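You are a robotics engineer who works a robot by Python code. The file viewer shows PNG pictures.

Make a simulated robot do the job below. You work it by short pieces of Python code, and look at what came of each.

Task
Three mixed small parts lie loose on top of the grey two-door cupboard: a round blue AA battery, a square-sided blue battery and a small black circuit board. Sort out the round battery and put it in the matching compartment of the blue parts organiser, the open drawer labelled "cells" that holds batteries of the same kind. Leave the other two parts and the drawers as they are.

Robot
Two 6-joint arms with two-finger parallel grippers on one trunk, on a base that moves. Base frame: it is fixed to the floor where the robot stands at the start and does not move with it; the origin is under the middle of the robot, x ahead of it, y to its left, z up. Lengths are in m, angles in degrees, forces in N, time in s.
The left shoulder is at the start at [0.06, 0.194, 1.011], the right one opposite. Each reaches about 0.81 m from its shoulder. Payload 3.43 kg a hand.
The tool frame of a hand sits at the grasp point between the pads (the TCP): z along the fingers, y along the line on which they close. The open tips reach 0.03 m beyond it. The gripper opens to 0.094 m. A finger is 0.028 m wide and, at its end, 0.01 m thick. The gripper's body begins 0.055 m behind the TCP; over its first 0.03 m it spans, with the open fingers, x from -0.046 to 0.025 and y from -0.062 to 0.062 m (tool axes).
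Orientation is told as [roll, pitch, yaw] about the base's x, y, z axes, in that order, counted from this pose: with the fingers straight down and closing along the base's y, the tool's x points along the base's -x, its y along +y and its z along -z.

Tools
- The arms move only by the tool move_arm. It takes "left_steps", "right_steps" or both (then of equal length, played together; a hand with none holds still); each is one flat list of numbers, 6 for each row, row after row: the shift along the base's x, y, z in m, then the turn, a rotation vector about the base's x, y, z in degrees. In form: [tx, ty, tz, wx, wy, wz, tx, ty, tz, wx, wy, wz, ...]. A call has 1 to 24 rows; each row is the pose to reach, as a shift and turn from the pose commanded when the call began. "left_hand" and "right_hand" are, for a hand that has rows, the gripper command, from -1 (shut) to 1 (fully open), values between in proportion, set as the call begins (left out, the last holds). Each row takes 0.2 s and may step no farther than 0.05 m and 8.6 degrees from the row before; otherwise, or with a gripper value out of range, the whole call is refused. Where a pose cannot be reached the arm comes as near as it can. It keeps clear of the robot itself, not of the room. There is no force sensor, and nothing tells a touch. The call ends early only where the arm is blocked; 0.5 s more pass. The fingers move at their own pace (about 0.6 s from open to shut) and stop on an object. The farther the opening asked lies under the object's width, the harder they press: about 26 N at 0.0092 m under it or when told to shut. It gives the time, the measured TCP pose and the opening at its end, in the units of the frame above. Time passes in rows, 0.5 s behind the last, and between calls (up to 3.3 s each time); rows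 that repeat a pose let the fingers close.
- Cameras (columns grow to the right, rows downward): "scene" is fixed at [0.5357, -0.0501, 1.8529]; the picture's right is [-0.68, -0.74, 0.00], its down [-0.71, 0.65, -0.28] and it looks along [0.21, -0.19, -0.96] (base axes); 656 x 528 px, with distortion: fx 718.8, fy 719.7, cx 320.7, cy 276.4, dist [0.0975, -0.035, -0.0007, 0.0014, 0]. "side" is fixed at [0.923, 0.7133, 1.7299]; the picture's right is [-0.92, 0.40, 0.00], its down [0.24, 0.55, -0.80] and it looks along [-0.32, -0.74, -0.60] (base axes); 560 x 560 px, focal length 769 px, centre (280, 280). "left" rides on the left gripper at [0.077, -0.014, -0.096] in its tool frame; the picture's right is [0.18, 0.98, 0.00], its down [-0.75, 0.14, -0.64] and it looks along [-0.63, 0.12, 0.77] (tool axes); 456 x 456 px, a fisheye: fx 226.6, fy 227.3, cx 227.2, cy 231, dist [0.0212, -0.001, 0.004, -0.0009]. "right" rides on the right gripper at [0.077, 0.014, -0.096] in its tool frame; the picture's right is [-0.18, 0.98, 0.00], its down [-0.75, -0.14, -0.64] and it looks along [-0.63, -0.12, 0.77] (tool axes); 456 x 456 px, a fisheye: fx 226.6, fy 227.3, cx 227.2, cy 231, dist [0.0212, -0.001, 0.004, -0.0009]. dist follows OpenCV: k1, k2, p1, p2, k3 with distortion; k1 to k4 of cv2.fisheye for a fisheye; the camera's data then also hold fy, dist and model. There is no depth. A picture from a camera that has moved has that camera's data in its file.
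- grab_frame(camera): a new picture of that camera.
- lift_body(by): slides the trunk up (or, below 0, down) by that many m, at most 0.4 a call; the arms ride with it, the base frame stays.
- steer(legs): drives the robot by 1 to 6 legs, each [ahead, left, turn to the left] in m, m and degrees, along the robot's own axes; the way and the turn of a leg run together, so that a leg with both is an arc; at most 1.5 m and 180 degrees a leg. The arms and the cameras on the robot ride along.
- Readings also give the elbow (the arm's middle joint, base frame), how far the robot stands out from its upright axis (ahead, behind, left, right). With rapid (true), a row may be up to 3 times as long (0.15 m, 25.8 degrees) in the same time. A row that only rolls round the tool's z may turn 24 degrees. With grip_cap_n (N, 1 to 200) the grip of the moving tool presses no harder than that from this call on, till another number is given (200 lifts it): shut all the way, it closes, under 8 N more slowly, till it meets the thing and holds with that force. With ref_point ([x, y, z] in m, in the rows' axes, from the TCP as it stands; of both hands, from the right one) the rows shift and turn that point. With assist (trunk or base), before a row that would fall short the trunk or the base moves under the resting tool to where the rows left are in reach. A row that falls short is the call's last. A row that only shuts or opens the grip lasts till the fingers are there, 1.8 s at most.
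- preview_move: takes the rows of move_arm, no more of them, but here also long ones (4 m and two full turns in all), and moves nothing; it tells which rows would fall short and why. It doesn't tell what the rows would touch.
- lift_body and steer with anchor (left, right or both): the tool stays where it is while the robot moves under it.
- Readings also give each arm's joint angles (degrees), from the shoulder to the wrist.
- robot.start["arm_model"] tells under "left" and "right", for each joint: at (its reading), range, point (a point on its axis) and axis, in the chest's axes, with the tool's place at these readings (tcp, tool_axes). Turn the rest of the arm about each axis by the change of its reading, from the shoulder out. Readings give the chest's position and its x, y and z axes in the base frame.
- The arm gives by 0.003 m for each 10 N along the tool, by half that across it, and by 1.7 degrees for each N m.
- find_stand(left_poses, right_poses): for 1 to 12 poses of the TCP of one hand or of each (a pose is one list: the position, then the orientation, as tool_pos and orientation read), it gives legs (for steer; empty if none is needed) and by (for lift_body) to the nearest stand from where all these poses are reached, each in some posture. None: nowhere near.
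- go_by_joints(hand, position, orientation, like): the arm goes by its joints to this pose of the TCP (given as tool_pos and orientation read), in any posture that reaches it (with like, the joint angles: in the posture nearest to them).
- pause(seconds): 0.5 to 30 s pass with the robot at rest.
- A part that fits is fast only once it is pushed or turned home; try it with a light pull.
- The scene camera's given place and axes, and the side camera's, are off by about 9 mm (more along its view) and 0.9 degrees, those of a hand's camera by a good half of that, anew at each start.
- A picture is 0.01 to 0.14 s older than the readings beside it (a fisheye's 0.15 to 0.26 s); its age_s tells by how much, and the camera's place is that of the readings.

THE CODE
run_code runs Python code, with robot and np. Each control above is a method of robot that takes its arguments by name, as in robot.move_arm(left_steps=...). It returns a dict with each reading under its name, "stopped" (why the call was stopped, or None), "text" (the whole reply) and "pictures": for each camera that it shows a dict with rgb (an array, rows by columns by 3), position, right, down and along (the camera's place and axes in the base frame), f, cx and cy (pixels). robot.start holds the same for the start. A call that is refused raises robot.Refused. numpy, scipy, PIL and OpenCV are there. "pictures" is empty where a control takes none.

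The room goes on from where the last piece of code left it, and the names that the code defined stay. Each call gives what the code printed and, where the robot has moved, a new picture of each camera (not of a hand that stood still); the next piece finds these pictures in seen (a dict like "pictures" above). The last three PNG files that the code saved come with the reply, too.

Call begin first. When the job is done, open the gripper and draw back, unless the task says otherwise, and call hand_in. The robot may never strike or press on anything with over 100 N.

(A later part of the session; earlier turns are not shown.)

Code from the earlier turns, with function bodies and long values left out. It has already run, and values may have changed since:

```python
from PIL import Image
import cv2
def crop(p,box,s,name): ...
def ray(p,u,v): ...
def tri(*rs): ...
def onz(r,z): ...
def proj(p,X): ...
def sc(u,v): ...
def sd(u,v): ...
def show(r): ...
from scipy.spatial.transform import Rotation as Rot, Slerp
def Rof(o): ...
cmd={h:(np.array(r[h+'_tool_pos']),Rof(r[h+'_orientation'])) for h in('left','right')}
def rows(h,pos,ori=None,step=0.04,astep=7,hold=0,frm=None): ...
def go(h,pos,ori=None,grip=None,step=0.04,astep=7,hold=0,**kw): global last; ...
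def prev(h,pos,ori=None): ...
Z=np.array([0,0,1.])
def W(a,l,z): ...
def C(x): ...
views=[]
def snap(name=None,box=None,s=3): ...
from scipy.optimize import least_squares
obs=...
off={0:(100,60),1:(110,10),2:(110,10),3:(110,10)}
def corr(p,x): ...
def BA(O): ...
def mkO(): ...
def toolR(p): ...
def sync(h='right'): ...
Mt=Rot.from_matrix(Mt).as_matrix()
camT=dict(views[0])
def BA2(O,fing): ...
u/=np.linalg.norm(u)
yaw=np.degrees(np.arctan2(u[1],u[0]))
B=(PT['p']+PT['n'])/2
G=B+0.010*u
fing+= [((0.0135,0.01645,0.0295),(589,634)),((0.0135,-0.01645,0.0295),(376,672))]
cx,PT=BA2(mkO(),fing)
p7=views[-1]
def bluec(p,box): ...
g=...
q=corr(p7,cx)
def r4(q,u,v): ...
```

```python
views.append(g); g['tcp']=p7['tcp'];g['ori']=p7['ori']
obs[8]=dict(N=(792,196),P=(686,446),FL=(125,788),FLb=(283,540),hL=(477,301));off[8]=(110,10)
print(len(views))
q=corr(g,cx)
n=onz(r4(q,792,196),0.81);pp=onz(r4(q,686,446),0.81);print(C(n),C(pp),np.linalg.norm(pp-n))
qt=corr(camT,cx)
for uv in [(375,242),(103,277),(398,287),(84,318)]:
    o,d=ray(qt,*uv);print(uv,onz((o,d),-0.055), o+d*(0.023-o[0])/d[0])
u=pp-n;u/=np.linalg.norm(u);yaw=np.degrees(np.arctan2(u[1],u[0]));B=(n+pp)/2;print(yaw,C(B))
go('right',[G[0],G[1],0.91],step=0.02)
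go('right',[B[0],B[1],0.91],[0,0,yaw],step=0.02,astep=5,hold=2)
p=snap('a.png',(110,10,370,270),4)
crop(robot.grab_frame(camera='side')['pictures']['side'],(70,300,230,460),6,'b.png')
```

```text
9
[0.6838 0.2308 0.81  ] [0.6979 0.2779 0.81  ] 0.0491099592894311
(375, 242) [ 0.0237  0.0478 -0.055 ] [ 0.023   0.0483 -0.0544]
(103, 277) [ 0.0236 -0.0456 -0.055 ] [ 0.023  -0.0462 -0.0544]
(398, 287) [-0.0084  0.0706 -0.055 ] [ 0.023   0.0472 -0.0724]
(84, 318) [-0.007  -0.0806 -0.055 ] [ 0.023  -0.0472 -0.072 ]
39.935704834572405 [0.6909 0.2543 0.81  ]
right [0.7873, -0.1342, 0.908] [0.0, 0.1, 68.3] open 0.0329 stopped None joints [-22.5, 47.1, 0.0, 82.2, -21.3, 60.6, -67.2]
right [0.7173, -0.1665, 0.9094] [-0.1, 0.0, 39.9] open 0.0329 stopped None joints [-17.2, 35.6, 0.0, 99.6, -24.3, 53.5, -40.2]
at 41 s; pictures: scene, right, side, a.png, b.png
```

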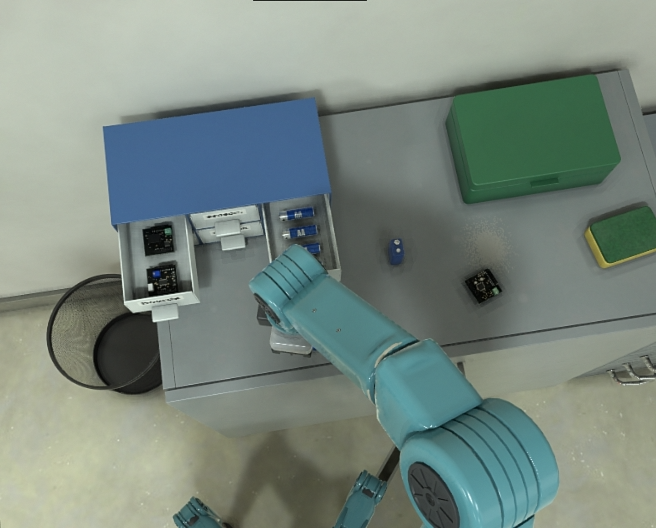

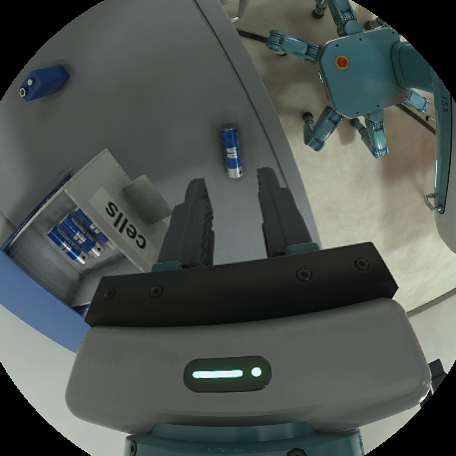

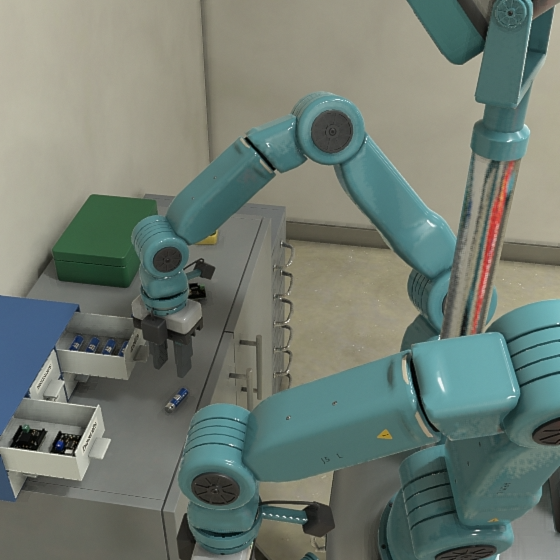

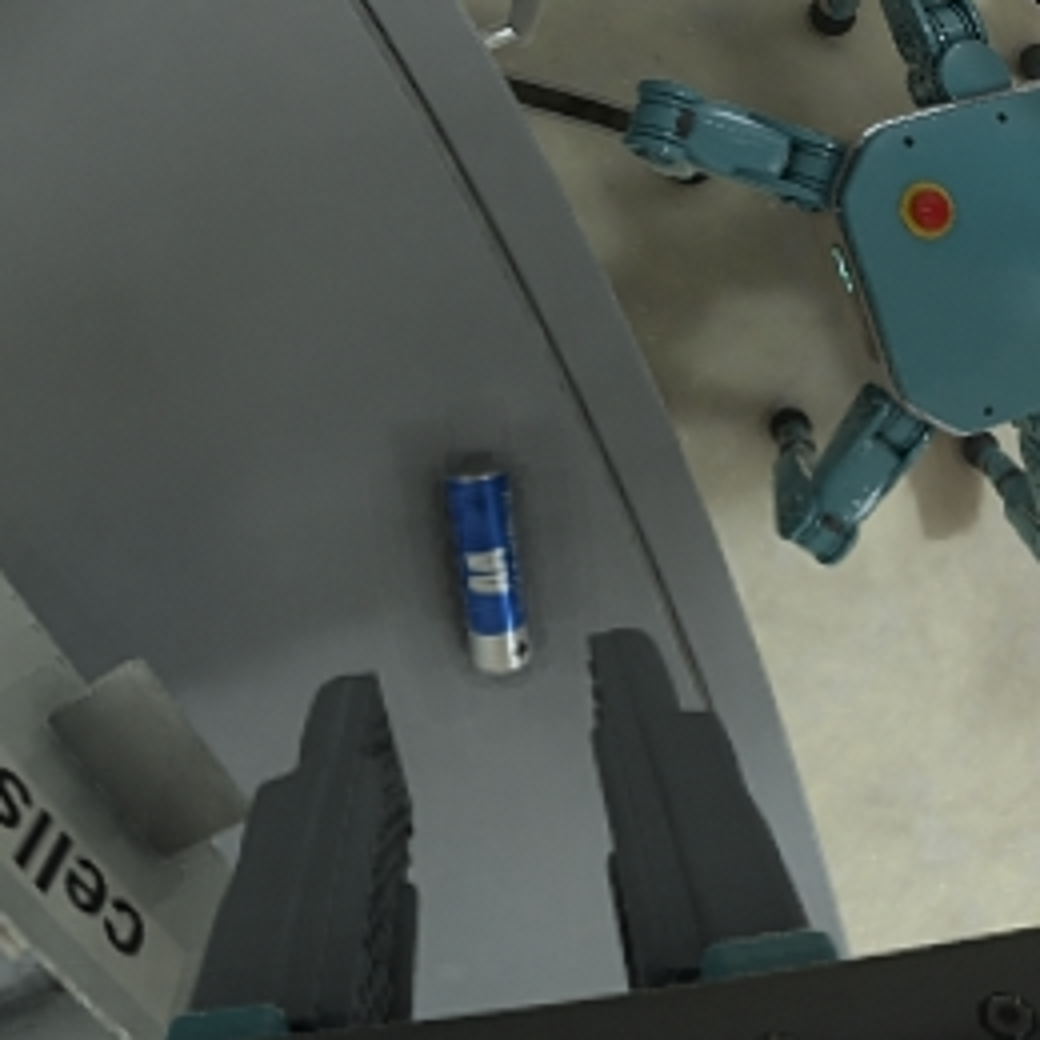

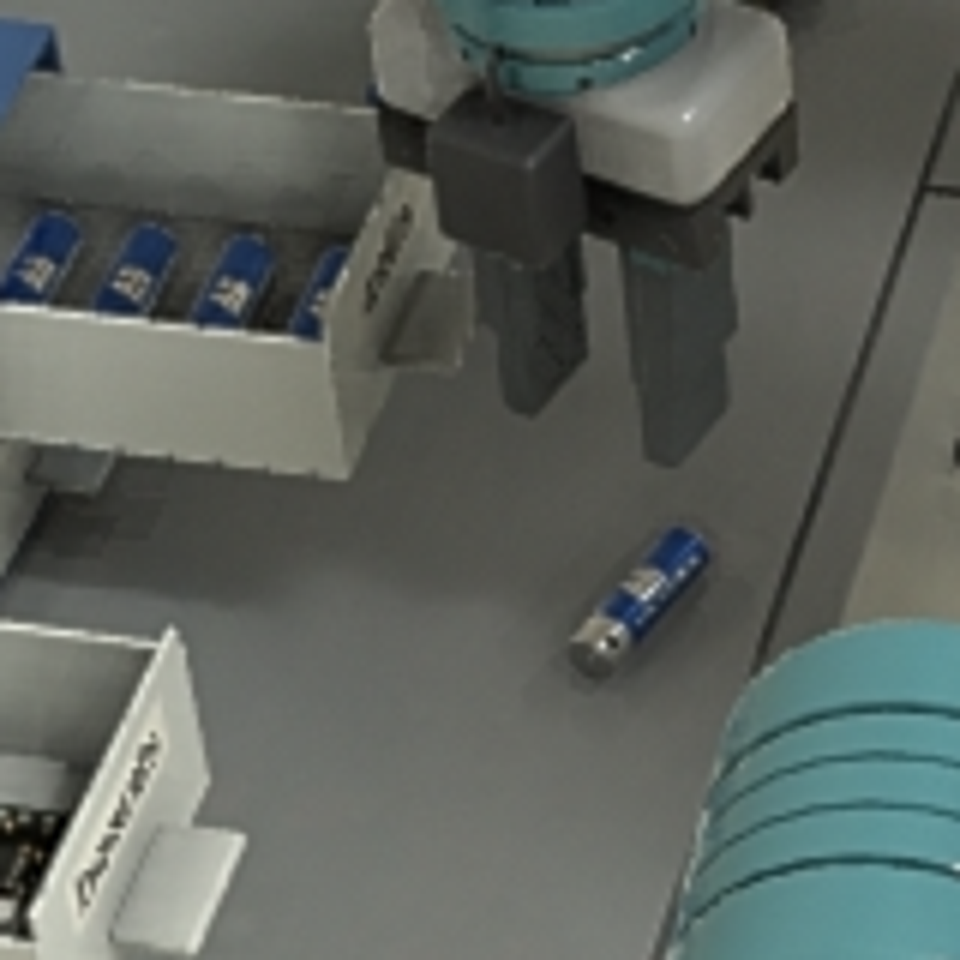

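```python
obs[9]=dict(N=(476,469),P=(502,664),hR=(140,657),hL=(247,815),FR=((106-110+.5)*4,(149-10+.5)*4));off[9]=(110,10)
cx,PT=BA2(mkO(),fing)
for k in ['n','p','N','P','FL','FLb','hL','vs']: print(k,C(PT[k]))
q=corr(views[9],cx)
n=onz(r4(q,476,469),0.811);pp=onz(r4(q,502,664),0.811);print(C(n),C(pp),np.linalg.norm(pp-n))
u=pp-n;u/=np.linalg.norm(u);yaw=np.degrees(np.arctan2(u[1],u[0]));B=(n+pp)/2;print(yaw,C(B))
tc=q['position']-toolR(views[9])@qt['position'];print('tcp by cam',C(tc),'cmd',C(cmd['right'][0]))
d=B-tc;d[2]=0;print(C(d))
G=cmd['right'][0]+d
go('right',[G[0],G[1],0.853],[0,0,yaw],step=0.01,hold=2)
p=snap('a.png',(170,100,310,240),7)
crop(robot.grab_frame(camera='side')['pictures']['side'],(110,330,220,440),9,'b.png')
```

```text
rms 1.096404187675985 cam [-0.0037  0.0066 -0.0017] [ 0.541  -0.0722  0.0072]
finger res [-0.939   0.8388 -0.682   0.2607  1.3496 -0.1509  1.5521  0.5177 -0.792
  1.5467  1.3107  0.5541]
sd [0.0005 0.0005 0.0008 0.002  0.0032 0.0035] [0.0012 0.002  0.0033]
[[ 0.0015 -0.0002  0.001  -0.0007 -0.0012  0.0067]
 [-0.0005 -0.0018 -0.      0.0006 -0.0033  0.0037]
 [-0.0006  0.      0.0001 -0.0008  0.0007  0.0043]
 [-0.0002 -0.0027  0.0017  0.0019  0.0022 -0.0042]
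 [ 0.      0.0013 -0.0007 -0.0002  0.0032 -0.0025]
 [-0.0008 -0.0004  0.0013 -0.0007 -0.0013  0.0009]
 [-0.0013 -0.0008  0.0015  0.0004  0.0002 -0.0022]
 [-0.0004 -0.001   0.0027 -0.0003 -0.0005 -0.0013]
 [ 0.0005  0.0028 -0.0099  0.0023 -0.0013 -0.0057]]
n [0.7387 0.2868 0.8109]
p [0.7292 0.3354 0.8099]
N [0.6822 0.2307 0.8016]
P [0.6987 0.2781 0.8088]
FL [0.76   0.2788 0.9207]
FLb [0.7587 0.2791 0.868 ]
hL [0.7369 0.2508 0.8865]
vs [0.7952 0.0892 0.8399]
[0.682 0.231 0.811] [0.6986 0.2774 0.811 ] 0.049208157285386585
36.922966060411255 [0.6903 0.2542 0.811 ]
tcp by cam [0.6908 0.2564 0.9136] cmd [0.6909 0.2543 0.91  ]
[-0.0005 -0.0022  0.    ]
right [0.7157, -0.1686, 0.8531] [0.0, 0.1, 37.1] open 0.0329 stopped None joints [-14.4, 41.2, 0.0, 102.3, -28.0, 45.2, -34.9]
at 43 s; pictures: scene, right, side, a.png, b.png
```

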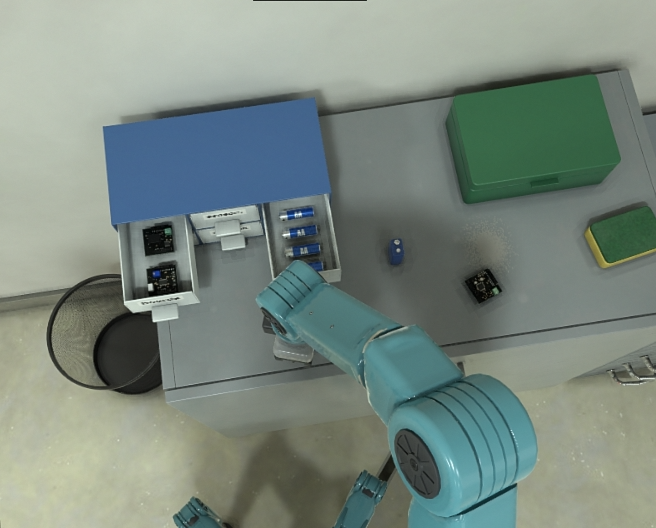

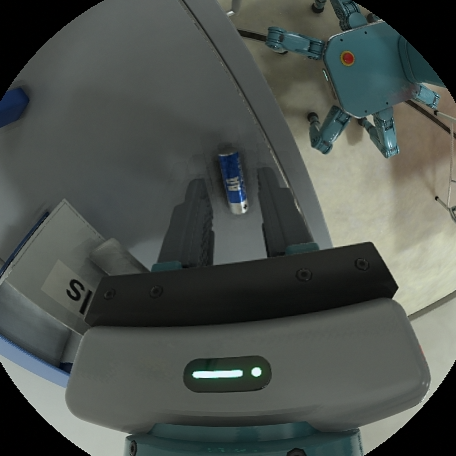

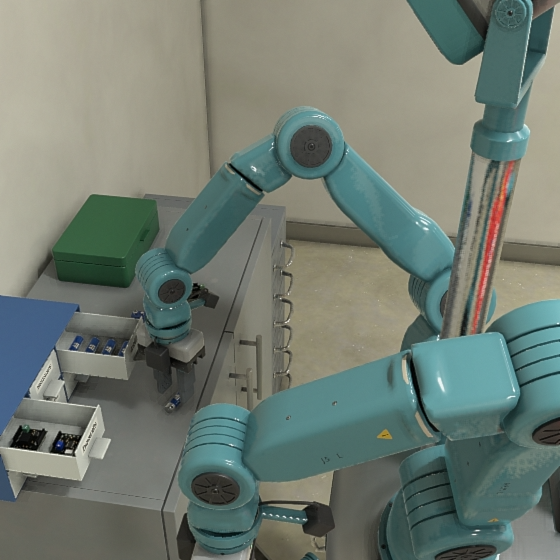

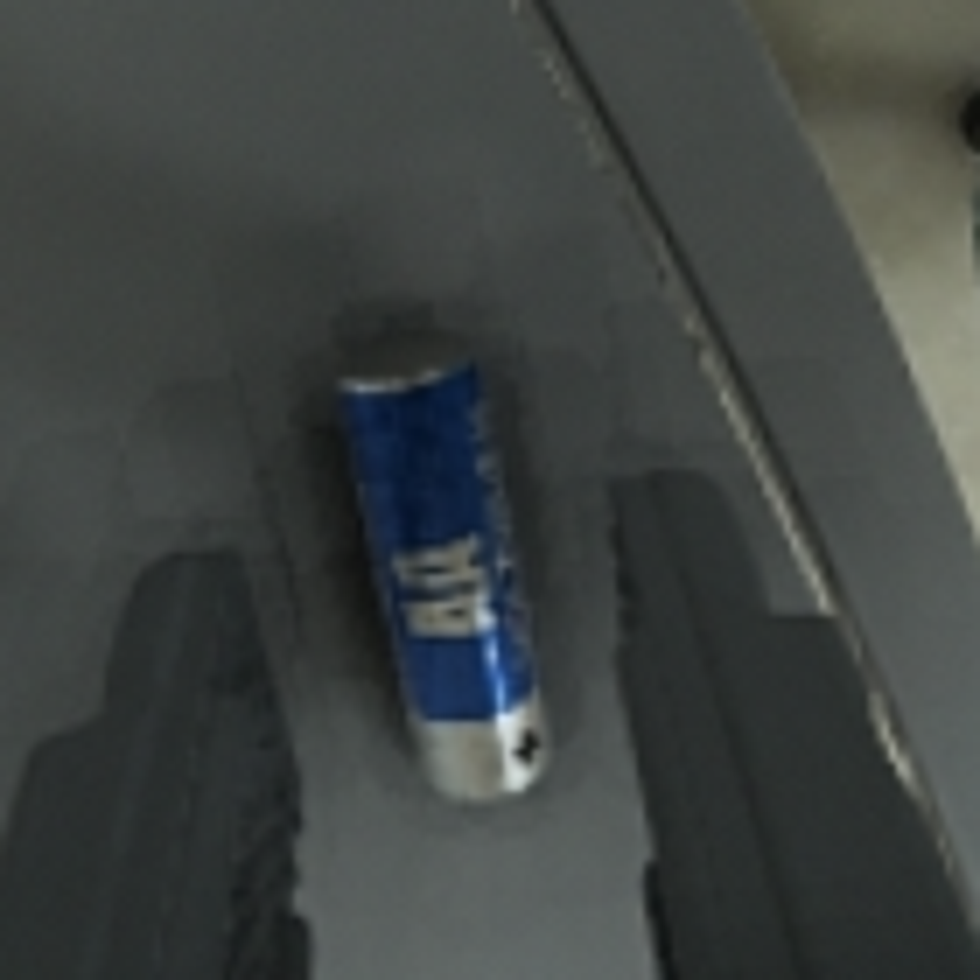

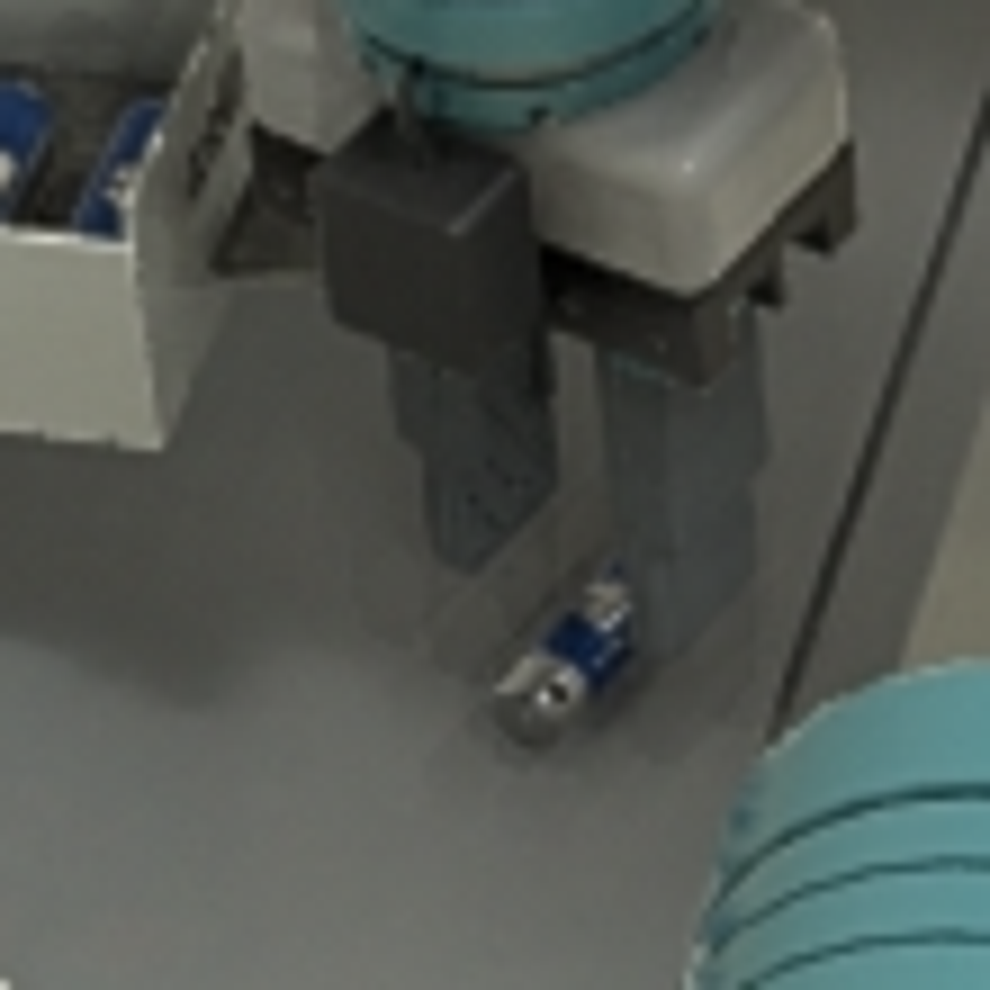

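```python
obs[9].pop('FR')
def c7(u,v): return ((170+u/7-110)*4,(100+v/7-10)*4)
obs[9]['plus']=(522,650);obs[8]['plus']=(723,435)
obs[10]=dict(N=c7(408,364),plus=c7(527,746));off[10]=(110,10)
cx,PT=BA2(mkO(),fing)
for k in ['n','p','N','P','plus','FL','FLb','hL','vs']: print(k,C(PT[k]))
qt=corr(camT,cx)
def overlay(p,q,c,u,name,box=(170,100,310,240),s=7,ln=0.049):
    im=np.array(Image.fromarray(p['rgb']).crop(box).resize(((box[2]-box[0])*s,(box[3]-box[1])*s),Image.BICUBIC))
    v=np.cross(Z,u);t=np.linspace(0,2*np.pi,40)
    for e in(-1,1):
        X=c+e*ln/2*u+0.00725*(np.outer(np.cos(t),v)+np.outer(np.sin(t),Z))
        uv=(proj(q,X)+.5-box[:2])*s
        cv2.polylines(im,[uv.astype(np.int32)],True,(255,255,0),1)
    Image.fromarray(im).save(name)
q=corr(views[10],cx)
for z in(0.805,0.811,0.817):
    n=onz(r4(q,*c7(408,364)),z);pp=onz(r4(q,*c7(487,760)),z)
    tc=q['position']-toolR(views[10])@qt['position']
    print(z,np.linalg.norm(pp-n),toolR(views[10]).T@(n-tc),toolR(views[10]).T@(pp-tc))
```

```text
rms 0.4454053644833959 cam [-0.0037  0.0061 -0.0009] [ 0.3756 -0.0552 -0.0356]
finger res [-0.4688  0.605  -0.3071  0.207   0.8954 -0.3732  1.194   0.4346 -0.6332
  1.2901  1.1192  0.306 ]
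sd [0.0005 0.0005 0.0008 0.002  0.0032 0.0034] [0.0012 0.0019 0.0032]
[[ 0.0012  0.0008  0.0003 -0.0006  0.0013  0.001 ]
 [-0.0009 -0.0011 -0.0019  0.0014 -0.0023  0.0019]
 [-0.0001 -0.0001 -0.      0.0002  0.0011  0.0033]
 [-0.0004 -0.0011 -0.0007 -0.      0.0003 -0.0031]
 [-0.0001  0.0012 -0.     -0.      0.0025 -0.0013]
 [-0.0003 -0.0004  0.0001  0.0005 -0.0023  0.0009]
 [-0.0008 -0.0009  0.0005  0.0008 -0.0009 -0.0012]
 [-0.     -0.0009  0.0015 -0.0008 -0.0009  0.    ]
 [-0.0001 -0.     -0.0008  0.0008  0.0001 -0.0017]
 [-0.0003  0.0006 -0.0006 -0.0004  0.     -0.0002]]
n [0.7384 0.2862 0.8131]
p [0.729  0.3344 0.8119]
N [0.6831 0.2317 0.8068]
P [0.6987 0.2778 0.8106]
plus [0.6926 0.2751 0.8115]
FL [0.7595 0.2784 0.9209]
FLb [0.7582 0.2787 0.8686]
hL [0.7364 0.2505 0.8852]
vs [0.7944 0.0937 0.8503]
0.805 0.0477712701543743 [0.0211 0.0001 0.0493] [-0.0266  0.0003  0.0492]
0.811 0.0458601640014351 [0.0232 0.0004 0.0433] [-0.0226  0.0007  0.0432]
0.817 0.043949057848495995 [0.0253 0.0008 0.0373] [-0.0186  0.001   0.0372]
at 43 s; pictures: none, as the robot has not moved
```

```python
go('right',[G[0],G[1],0.840],step=0.005,hold=1)
p=snap('a.png',(170,100,310,240),7)
go('right',[G[0],G[1],0.8345],step=0.003,hold=1)
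p=snap('b.png',(170,100,310,240),7)
crop(robot.grab_frame(camera='side')['pictures']['side'],(110,330,220,440),9,'c.png')
```

```text
right [0.7152, -0.1688, 0.8396] [0.0, 0.1, 37.1] open 0.0329 stopped None joints [-13.8, 42.7, 0.0, 102.9, -29.1, 43.3, -33.9]
right [0.7141, -0.1692, 0.8342] [0.0, 0.1, 37.2] open 0.0329 stopped None joints [-13.5, 43.3, 0.0, 103.0, -29.6, 42.5, -33.6]
at 44 s; pictures: scene, right, side, a.png, b.png, c.png
```

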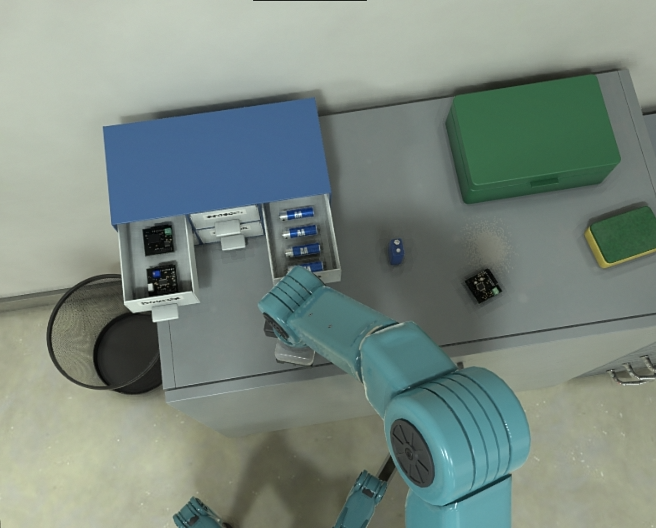

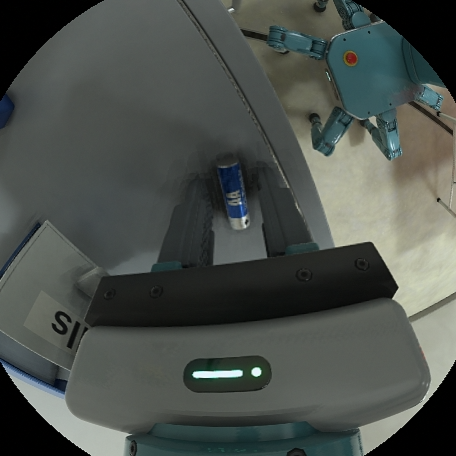

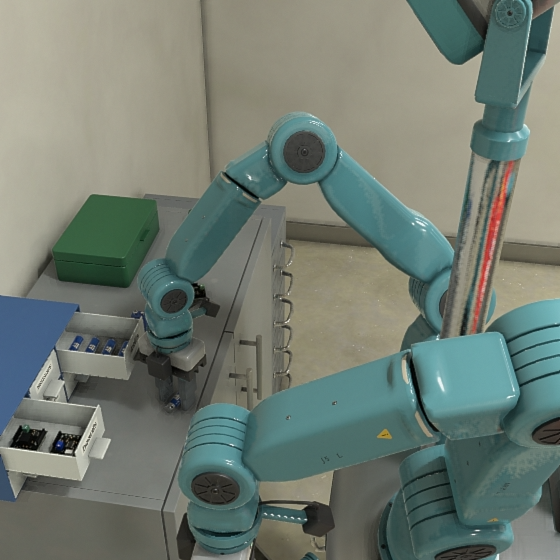

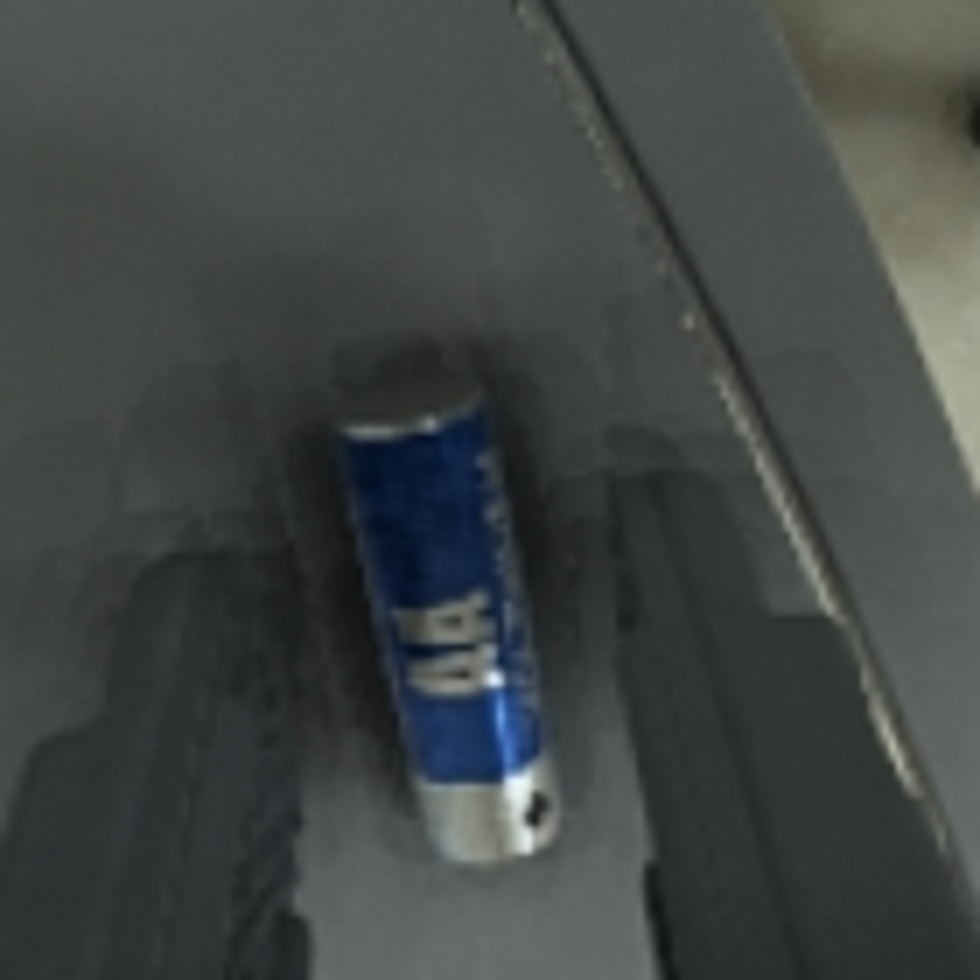

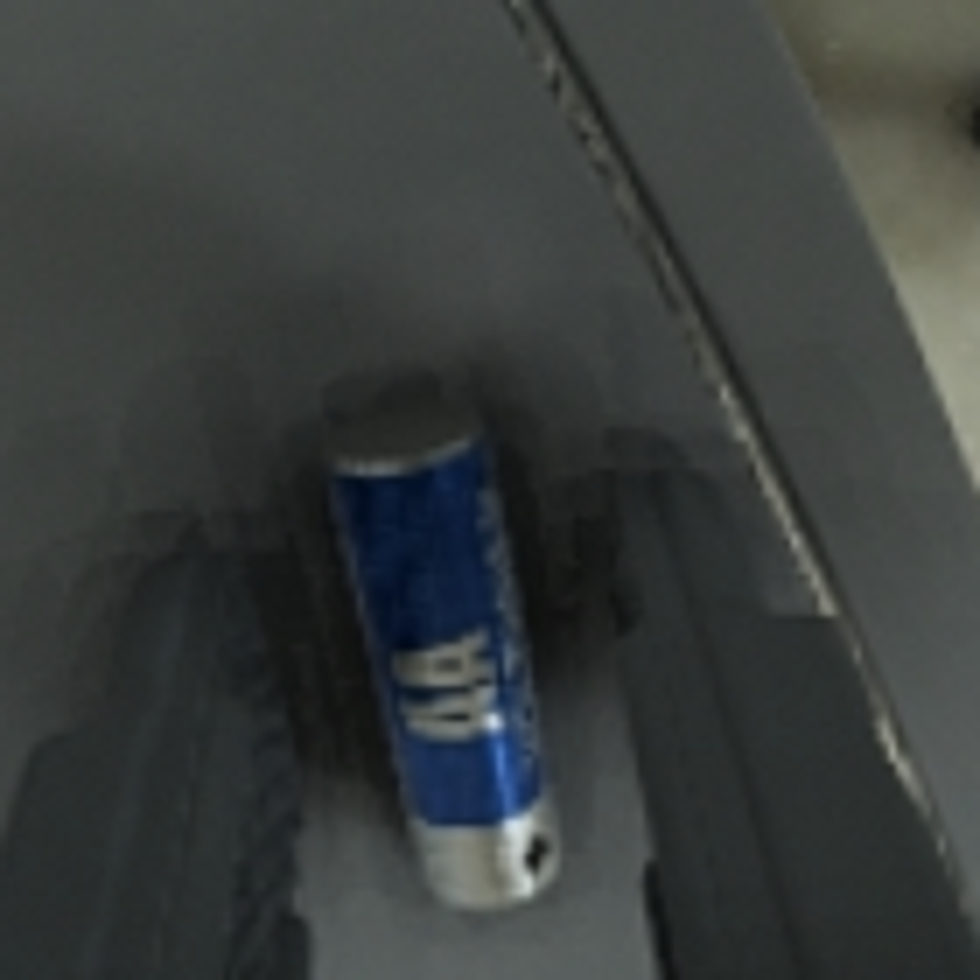

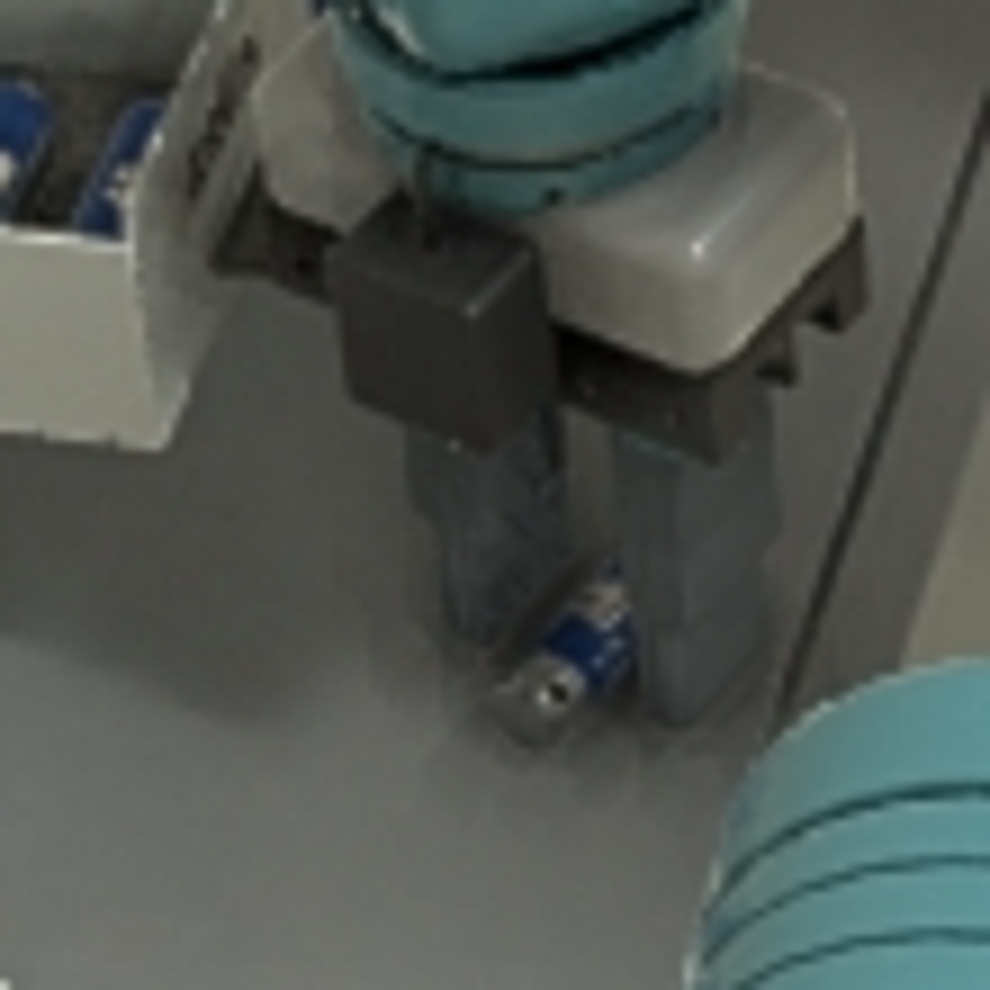

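```python
from scipy.ndimage import map_coordinates
def edges(p,rowsv,xr):
    im=p['rgb'].astype(float);b=im[...,2]-0.5*(im[...,0]+im[...,1])
    out=[]
    for y in rowsv:
        xs=np.arange(xr[0],xr[1],0.1);f=map_coordinates(b,[np.full_like(xs,y),xs],order=1)
        bg=np.median(np.r_[f[:20],f[-20:]]);pk=np.percentile(f[f>bg+10],50)
        i=np.nonzero(f>bg+0.45*(pk-bg))[0];out.append((xs[i[0]],xs[i[-1]],y))
    return out
for vi,rv in((12,range(170,188,3)),(11,range(165,183,3)),(10,range(159,175,3))):
    p=views[vi];ds=[]
    for x0,x1,y in edges(p,rv,(208,252)):
        o,d0=ray(qt,x0,y);_,d1=ray(qt,x1,y)
        a0=np.arctan2(d0[1],d0[2]);a1=np.arctan2(d1[1],d1[2]);h=abs(a1-a0)/2;m=(a0+a1)/2
        D=0.00725/np.sin(h);ds.append((o[1]+D*np.sin(m),o[2]+D*np.cos(m)))
    print(vi,p['tcp'][2],np.mean(ds,0),np.std(ds,0))
# end-to-end length along the top line (near rim top to far rim top), for trial heights in the tool frame
for zt in(0.022,0.026,0.030,0.034):
    def r7(u,v): return ray(qt,170+u/7-.5,100+v/7-.5)
    a=onz(r7(412,467),zt-0.007);b=onz(r7(492,908),zt-0.007);print(zt,a,b,np.linalg.norm(a-b))
print(qt['position'])
```

```text
12 0.8342 [-0.0016  0.042 ] [0.0002 0.0015]
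11 0.8396 [-0.0013  0.0519] [0.0003 0.0027]
10 0.8531 [-0.0017  0.0659] [0.0002 0.0018]
0.022 [0.0246 0.0009 0.015 ] [-0.0203  0.0003  0.015 ] 0.04495134238875943
0.026 [0.023  0.0006 0.019 ] [-0.0235 -0.0001  0.019 ] 0.04650688738511934
0.03 [0.0213 0.0003 0.023 ] [-0.0268 -0.0004  0.023 ] 0.04806243238147924
0.034 [ 0.0196 -0.      0.027 ] [-0.03   -0.0007  0.027 ] 0.049617977377839156
[ 0.0736  0.0096 -0.1006]
at 44 s; pictures: none, as the robot has not moved
```

```python
crop(views[12],(20,200,160,340),7,'a.png')
crop(views[10],(20,180,160,320),7,'b.png')
for vi,box in((12,(20,200)),(10,(20,180))):
    q=corr(views[vi],cx)
    for k in('hR','hL','FR'): print(vi,k,(proj(q,PT[k])[0]+.5-box)*7)
```

```text
12 hR [516.271  514.4041]
12 hL [909.0596 813.7029]
12 FR [-264.4576  802.7438]
10 hR [629.6904 446.2124]
10 hL [968.167  749.0796]
10 FR [-104.0756  686.6461]
at 44 s; pictures: a.png, b.png
```

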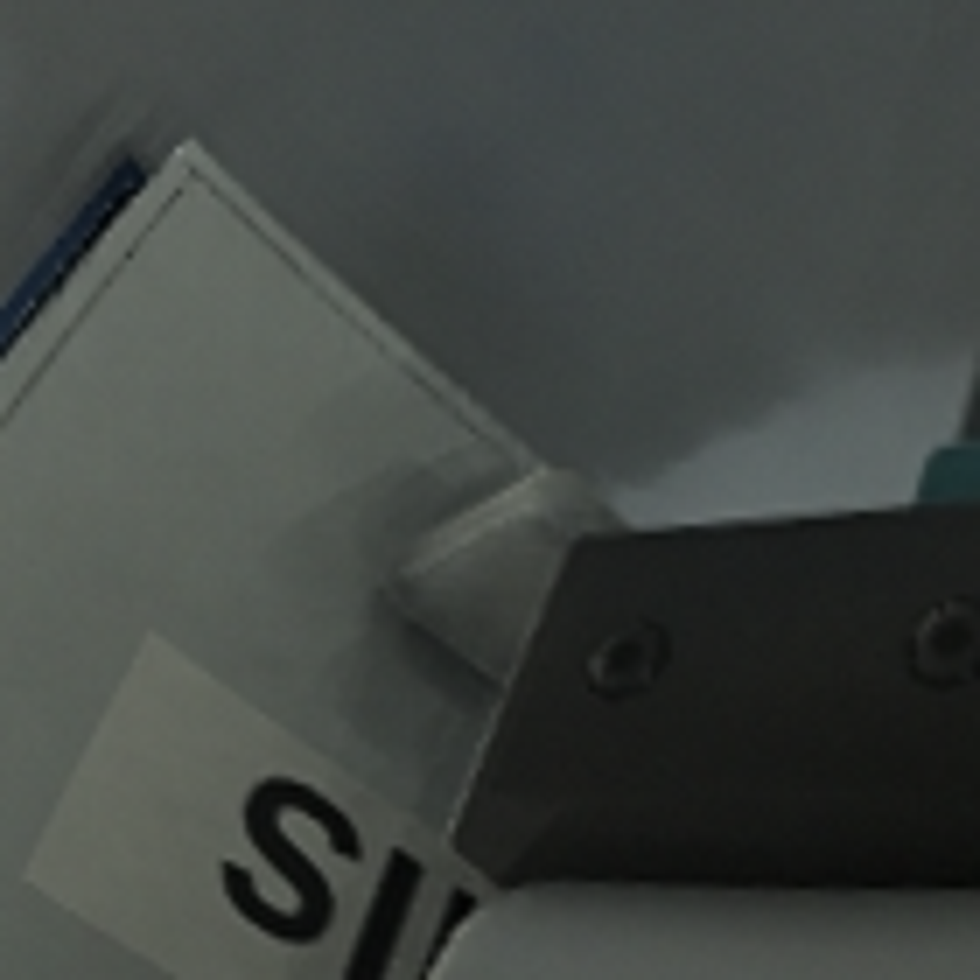

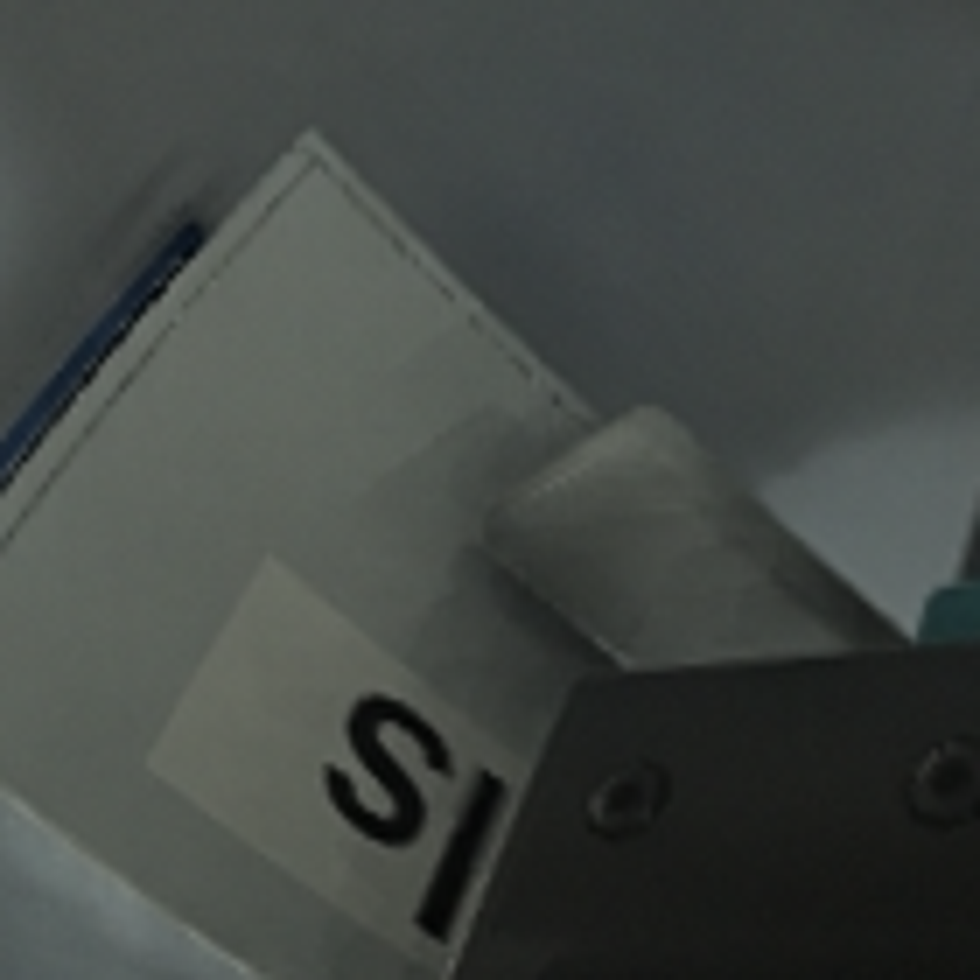

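```python
v=np.cross(u,Z)
qg=Rot.from_rotvec(-u*np.radians(3))*Rof([0,0,yaw])
G2=np.array([G[0],G[1],0.8345])-v*0.0012
go('right',G2,qg,grip=-0.45,astep=1.5,hold=1)
p=snap('a.png',(170,100,310,240),7)
go('right',G2-Z*0.004,step=0.002,hold=2)
p=snap('b.png',(170,100,310,240),7)
crop(robot.grab_frame(camera='side')['pictures']['side'],(110,330,220,440),9,'c.png')
```

```text
right [0.7136, -0.1684, 0.835] [-2.7, 0.1, 37.3] open 0.0258 stopped None joints [-14.3, 42.4, 0.0, 105.5, -33.9, 40.0, -29.2]
right [0.7142, -0.1676, 0.8305] [-2.6, 0.0, 37.1] open 0.0257 stopped None joints [-14.1, 42.9, 0.0, 105.4, -34.0, 39.7, -29.2]
at 46 s; pictures: scene, right, side, a.png, b.png, c.png
```

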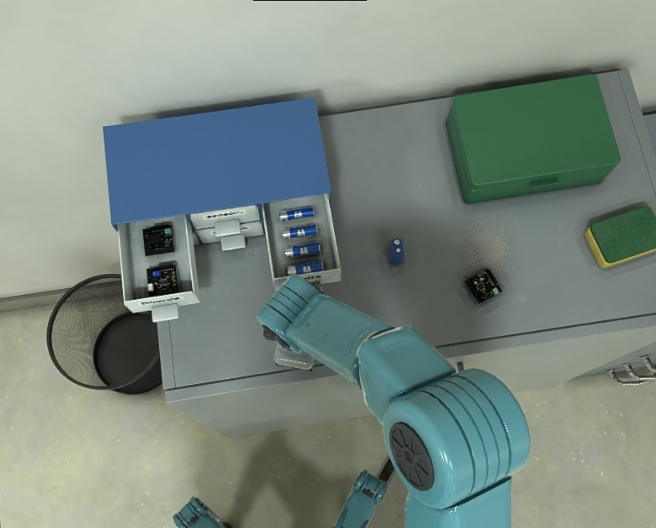

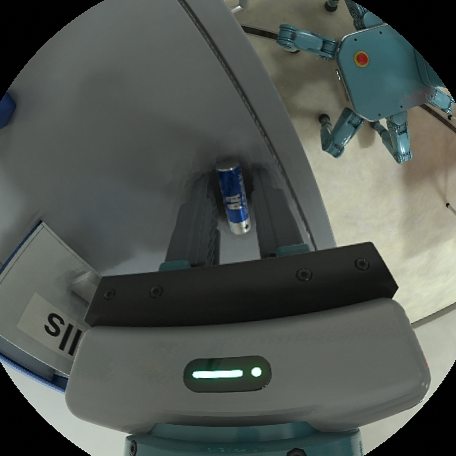

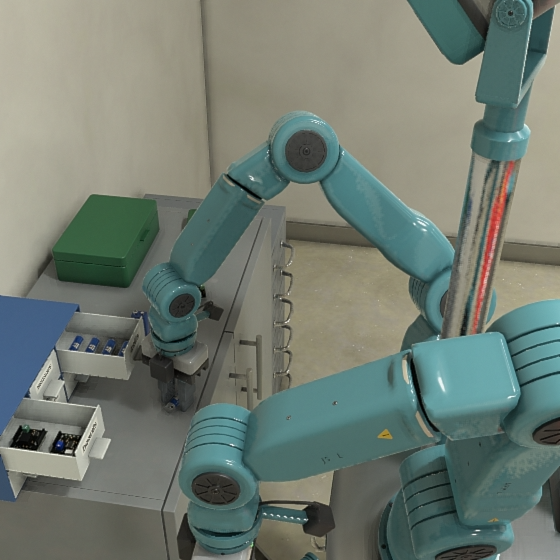

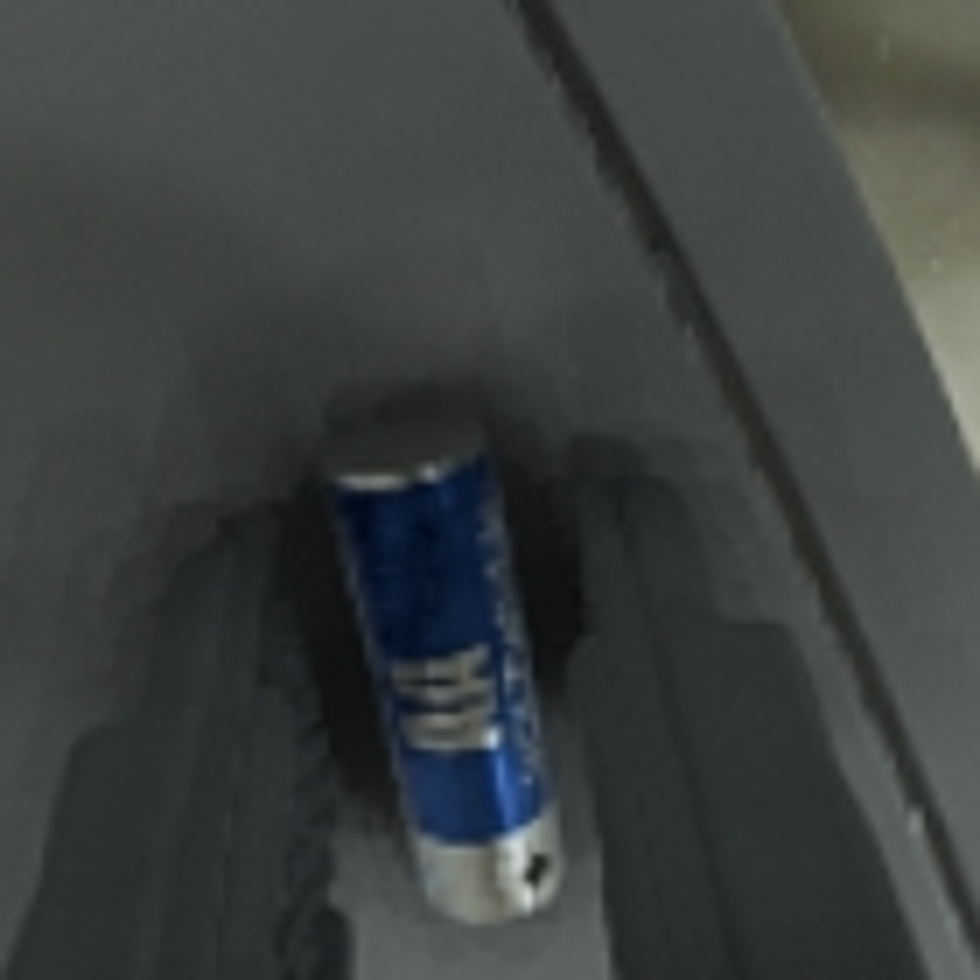

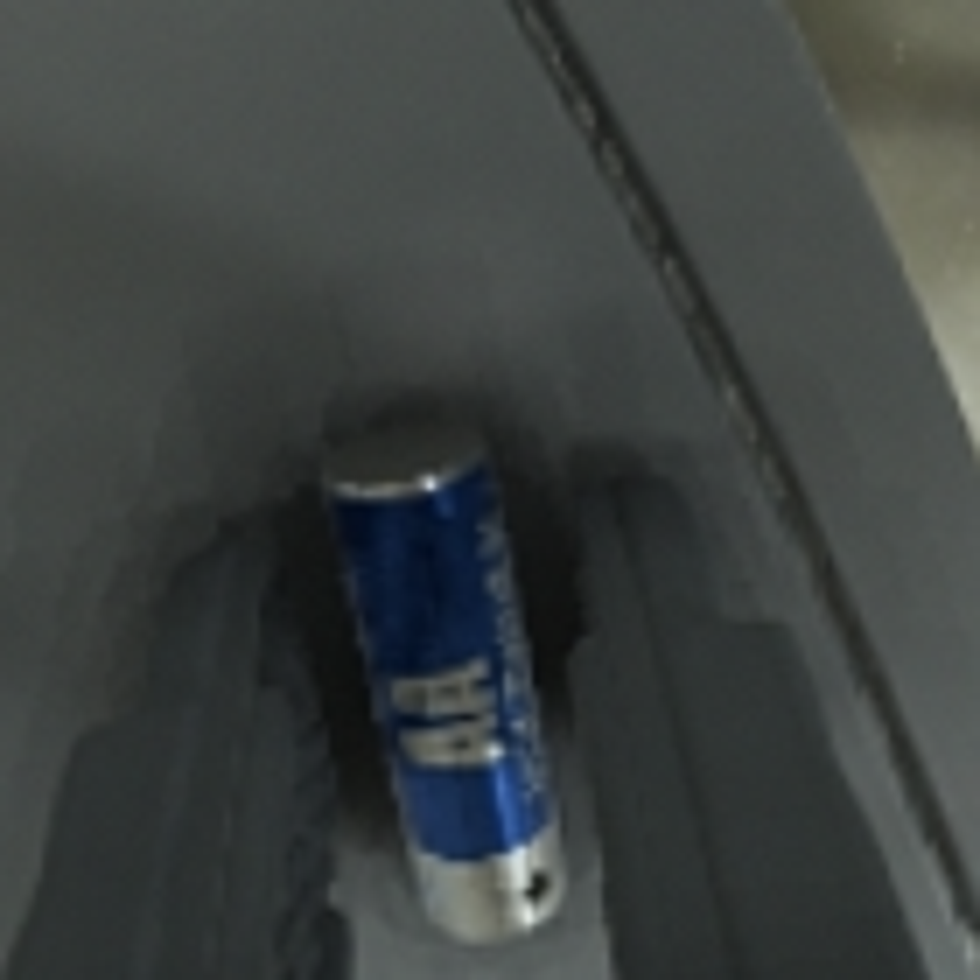

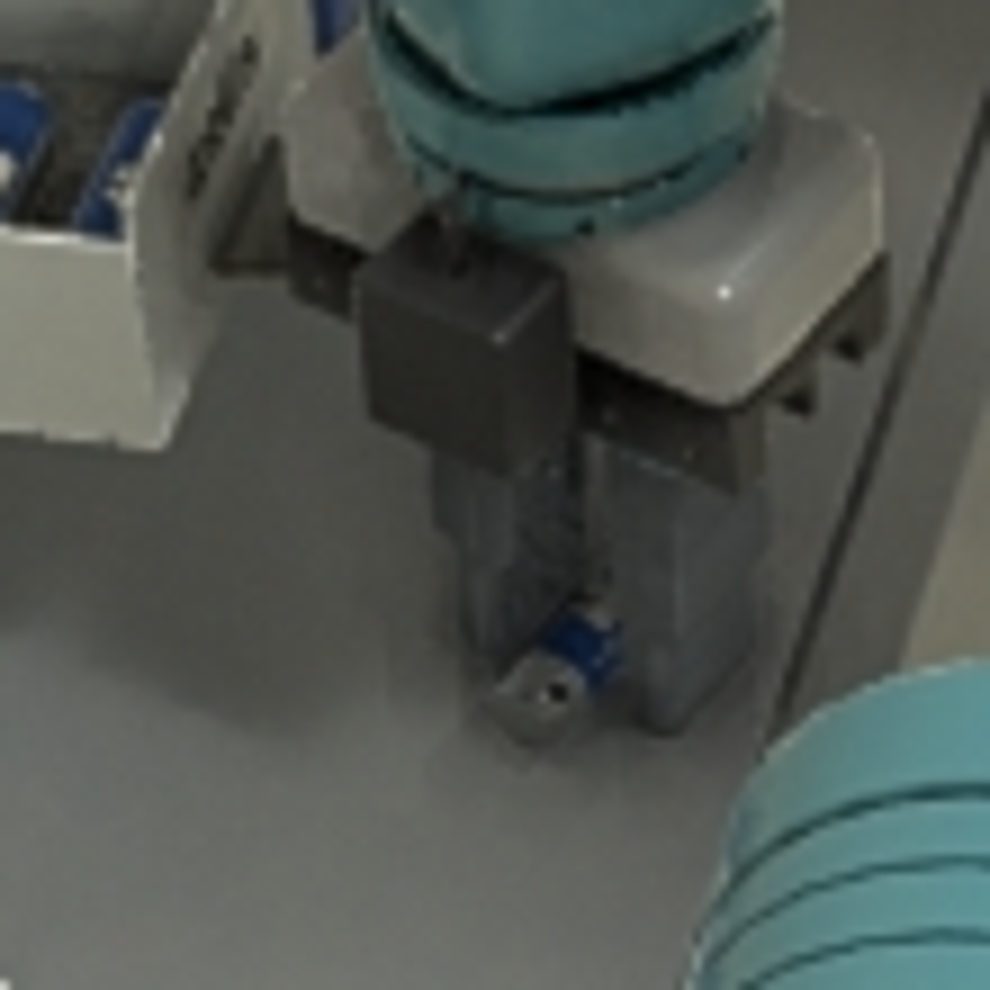

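```python
go('right',cmd['right'][0],grip=-1,hold=6,grip_cap_n=15)
p=snap('a.png',(170,100,310,240),7)
go('right',cmd['right'][0]+Z*0.02-v*0.003,step=0.005,hold=2)
p=snap('b.png',(170,100,310,240),7)
crop(robot.grab_frame(camera='side')['pictures']['side'],(110,330,220,440),9,'c.png')
```

```text
right [0.7142, -0.1672, 0.8303] [-2.9, -0.1, 37.1] open 0.0134 stopped None joints [-14.1, 42.8, 0.0, 105.7, -34.4, 39.3, -28.6]
right [0.7133, -0.1658, 0.8504] [-2.9, -0.1, 37.1] open 0.0134 stopped None joints [-15.3, 40.3, 0.0, 105.9, -32.6, 41.5, -29.8]
at 50 s; pictures: scene, right, side, a.png, b.png, c.png
```

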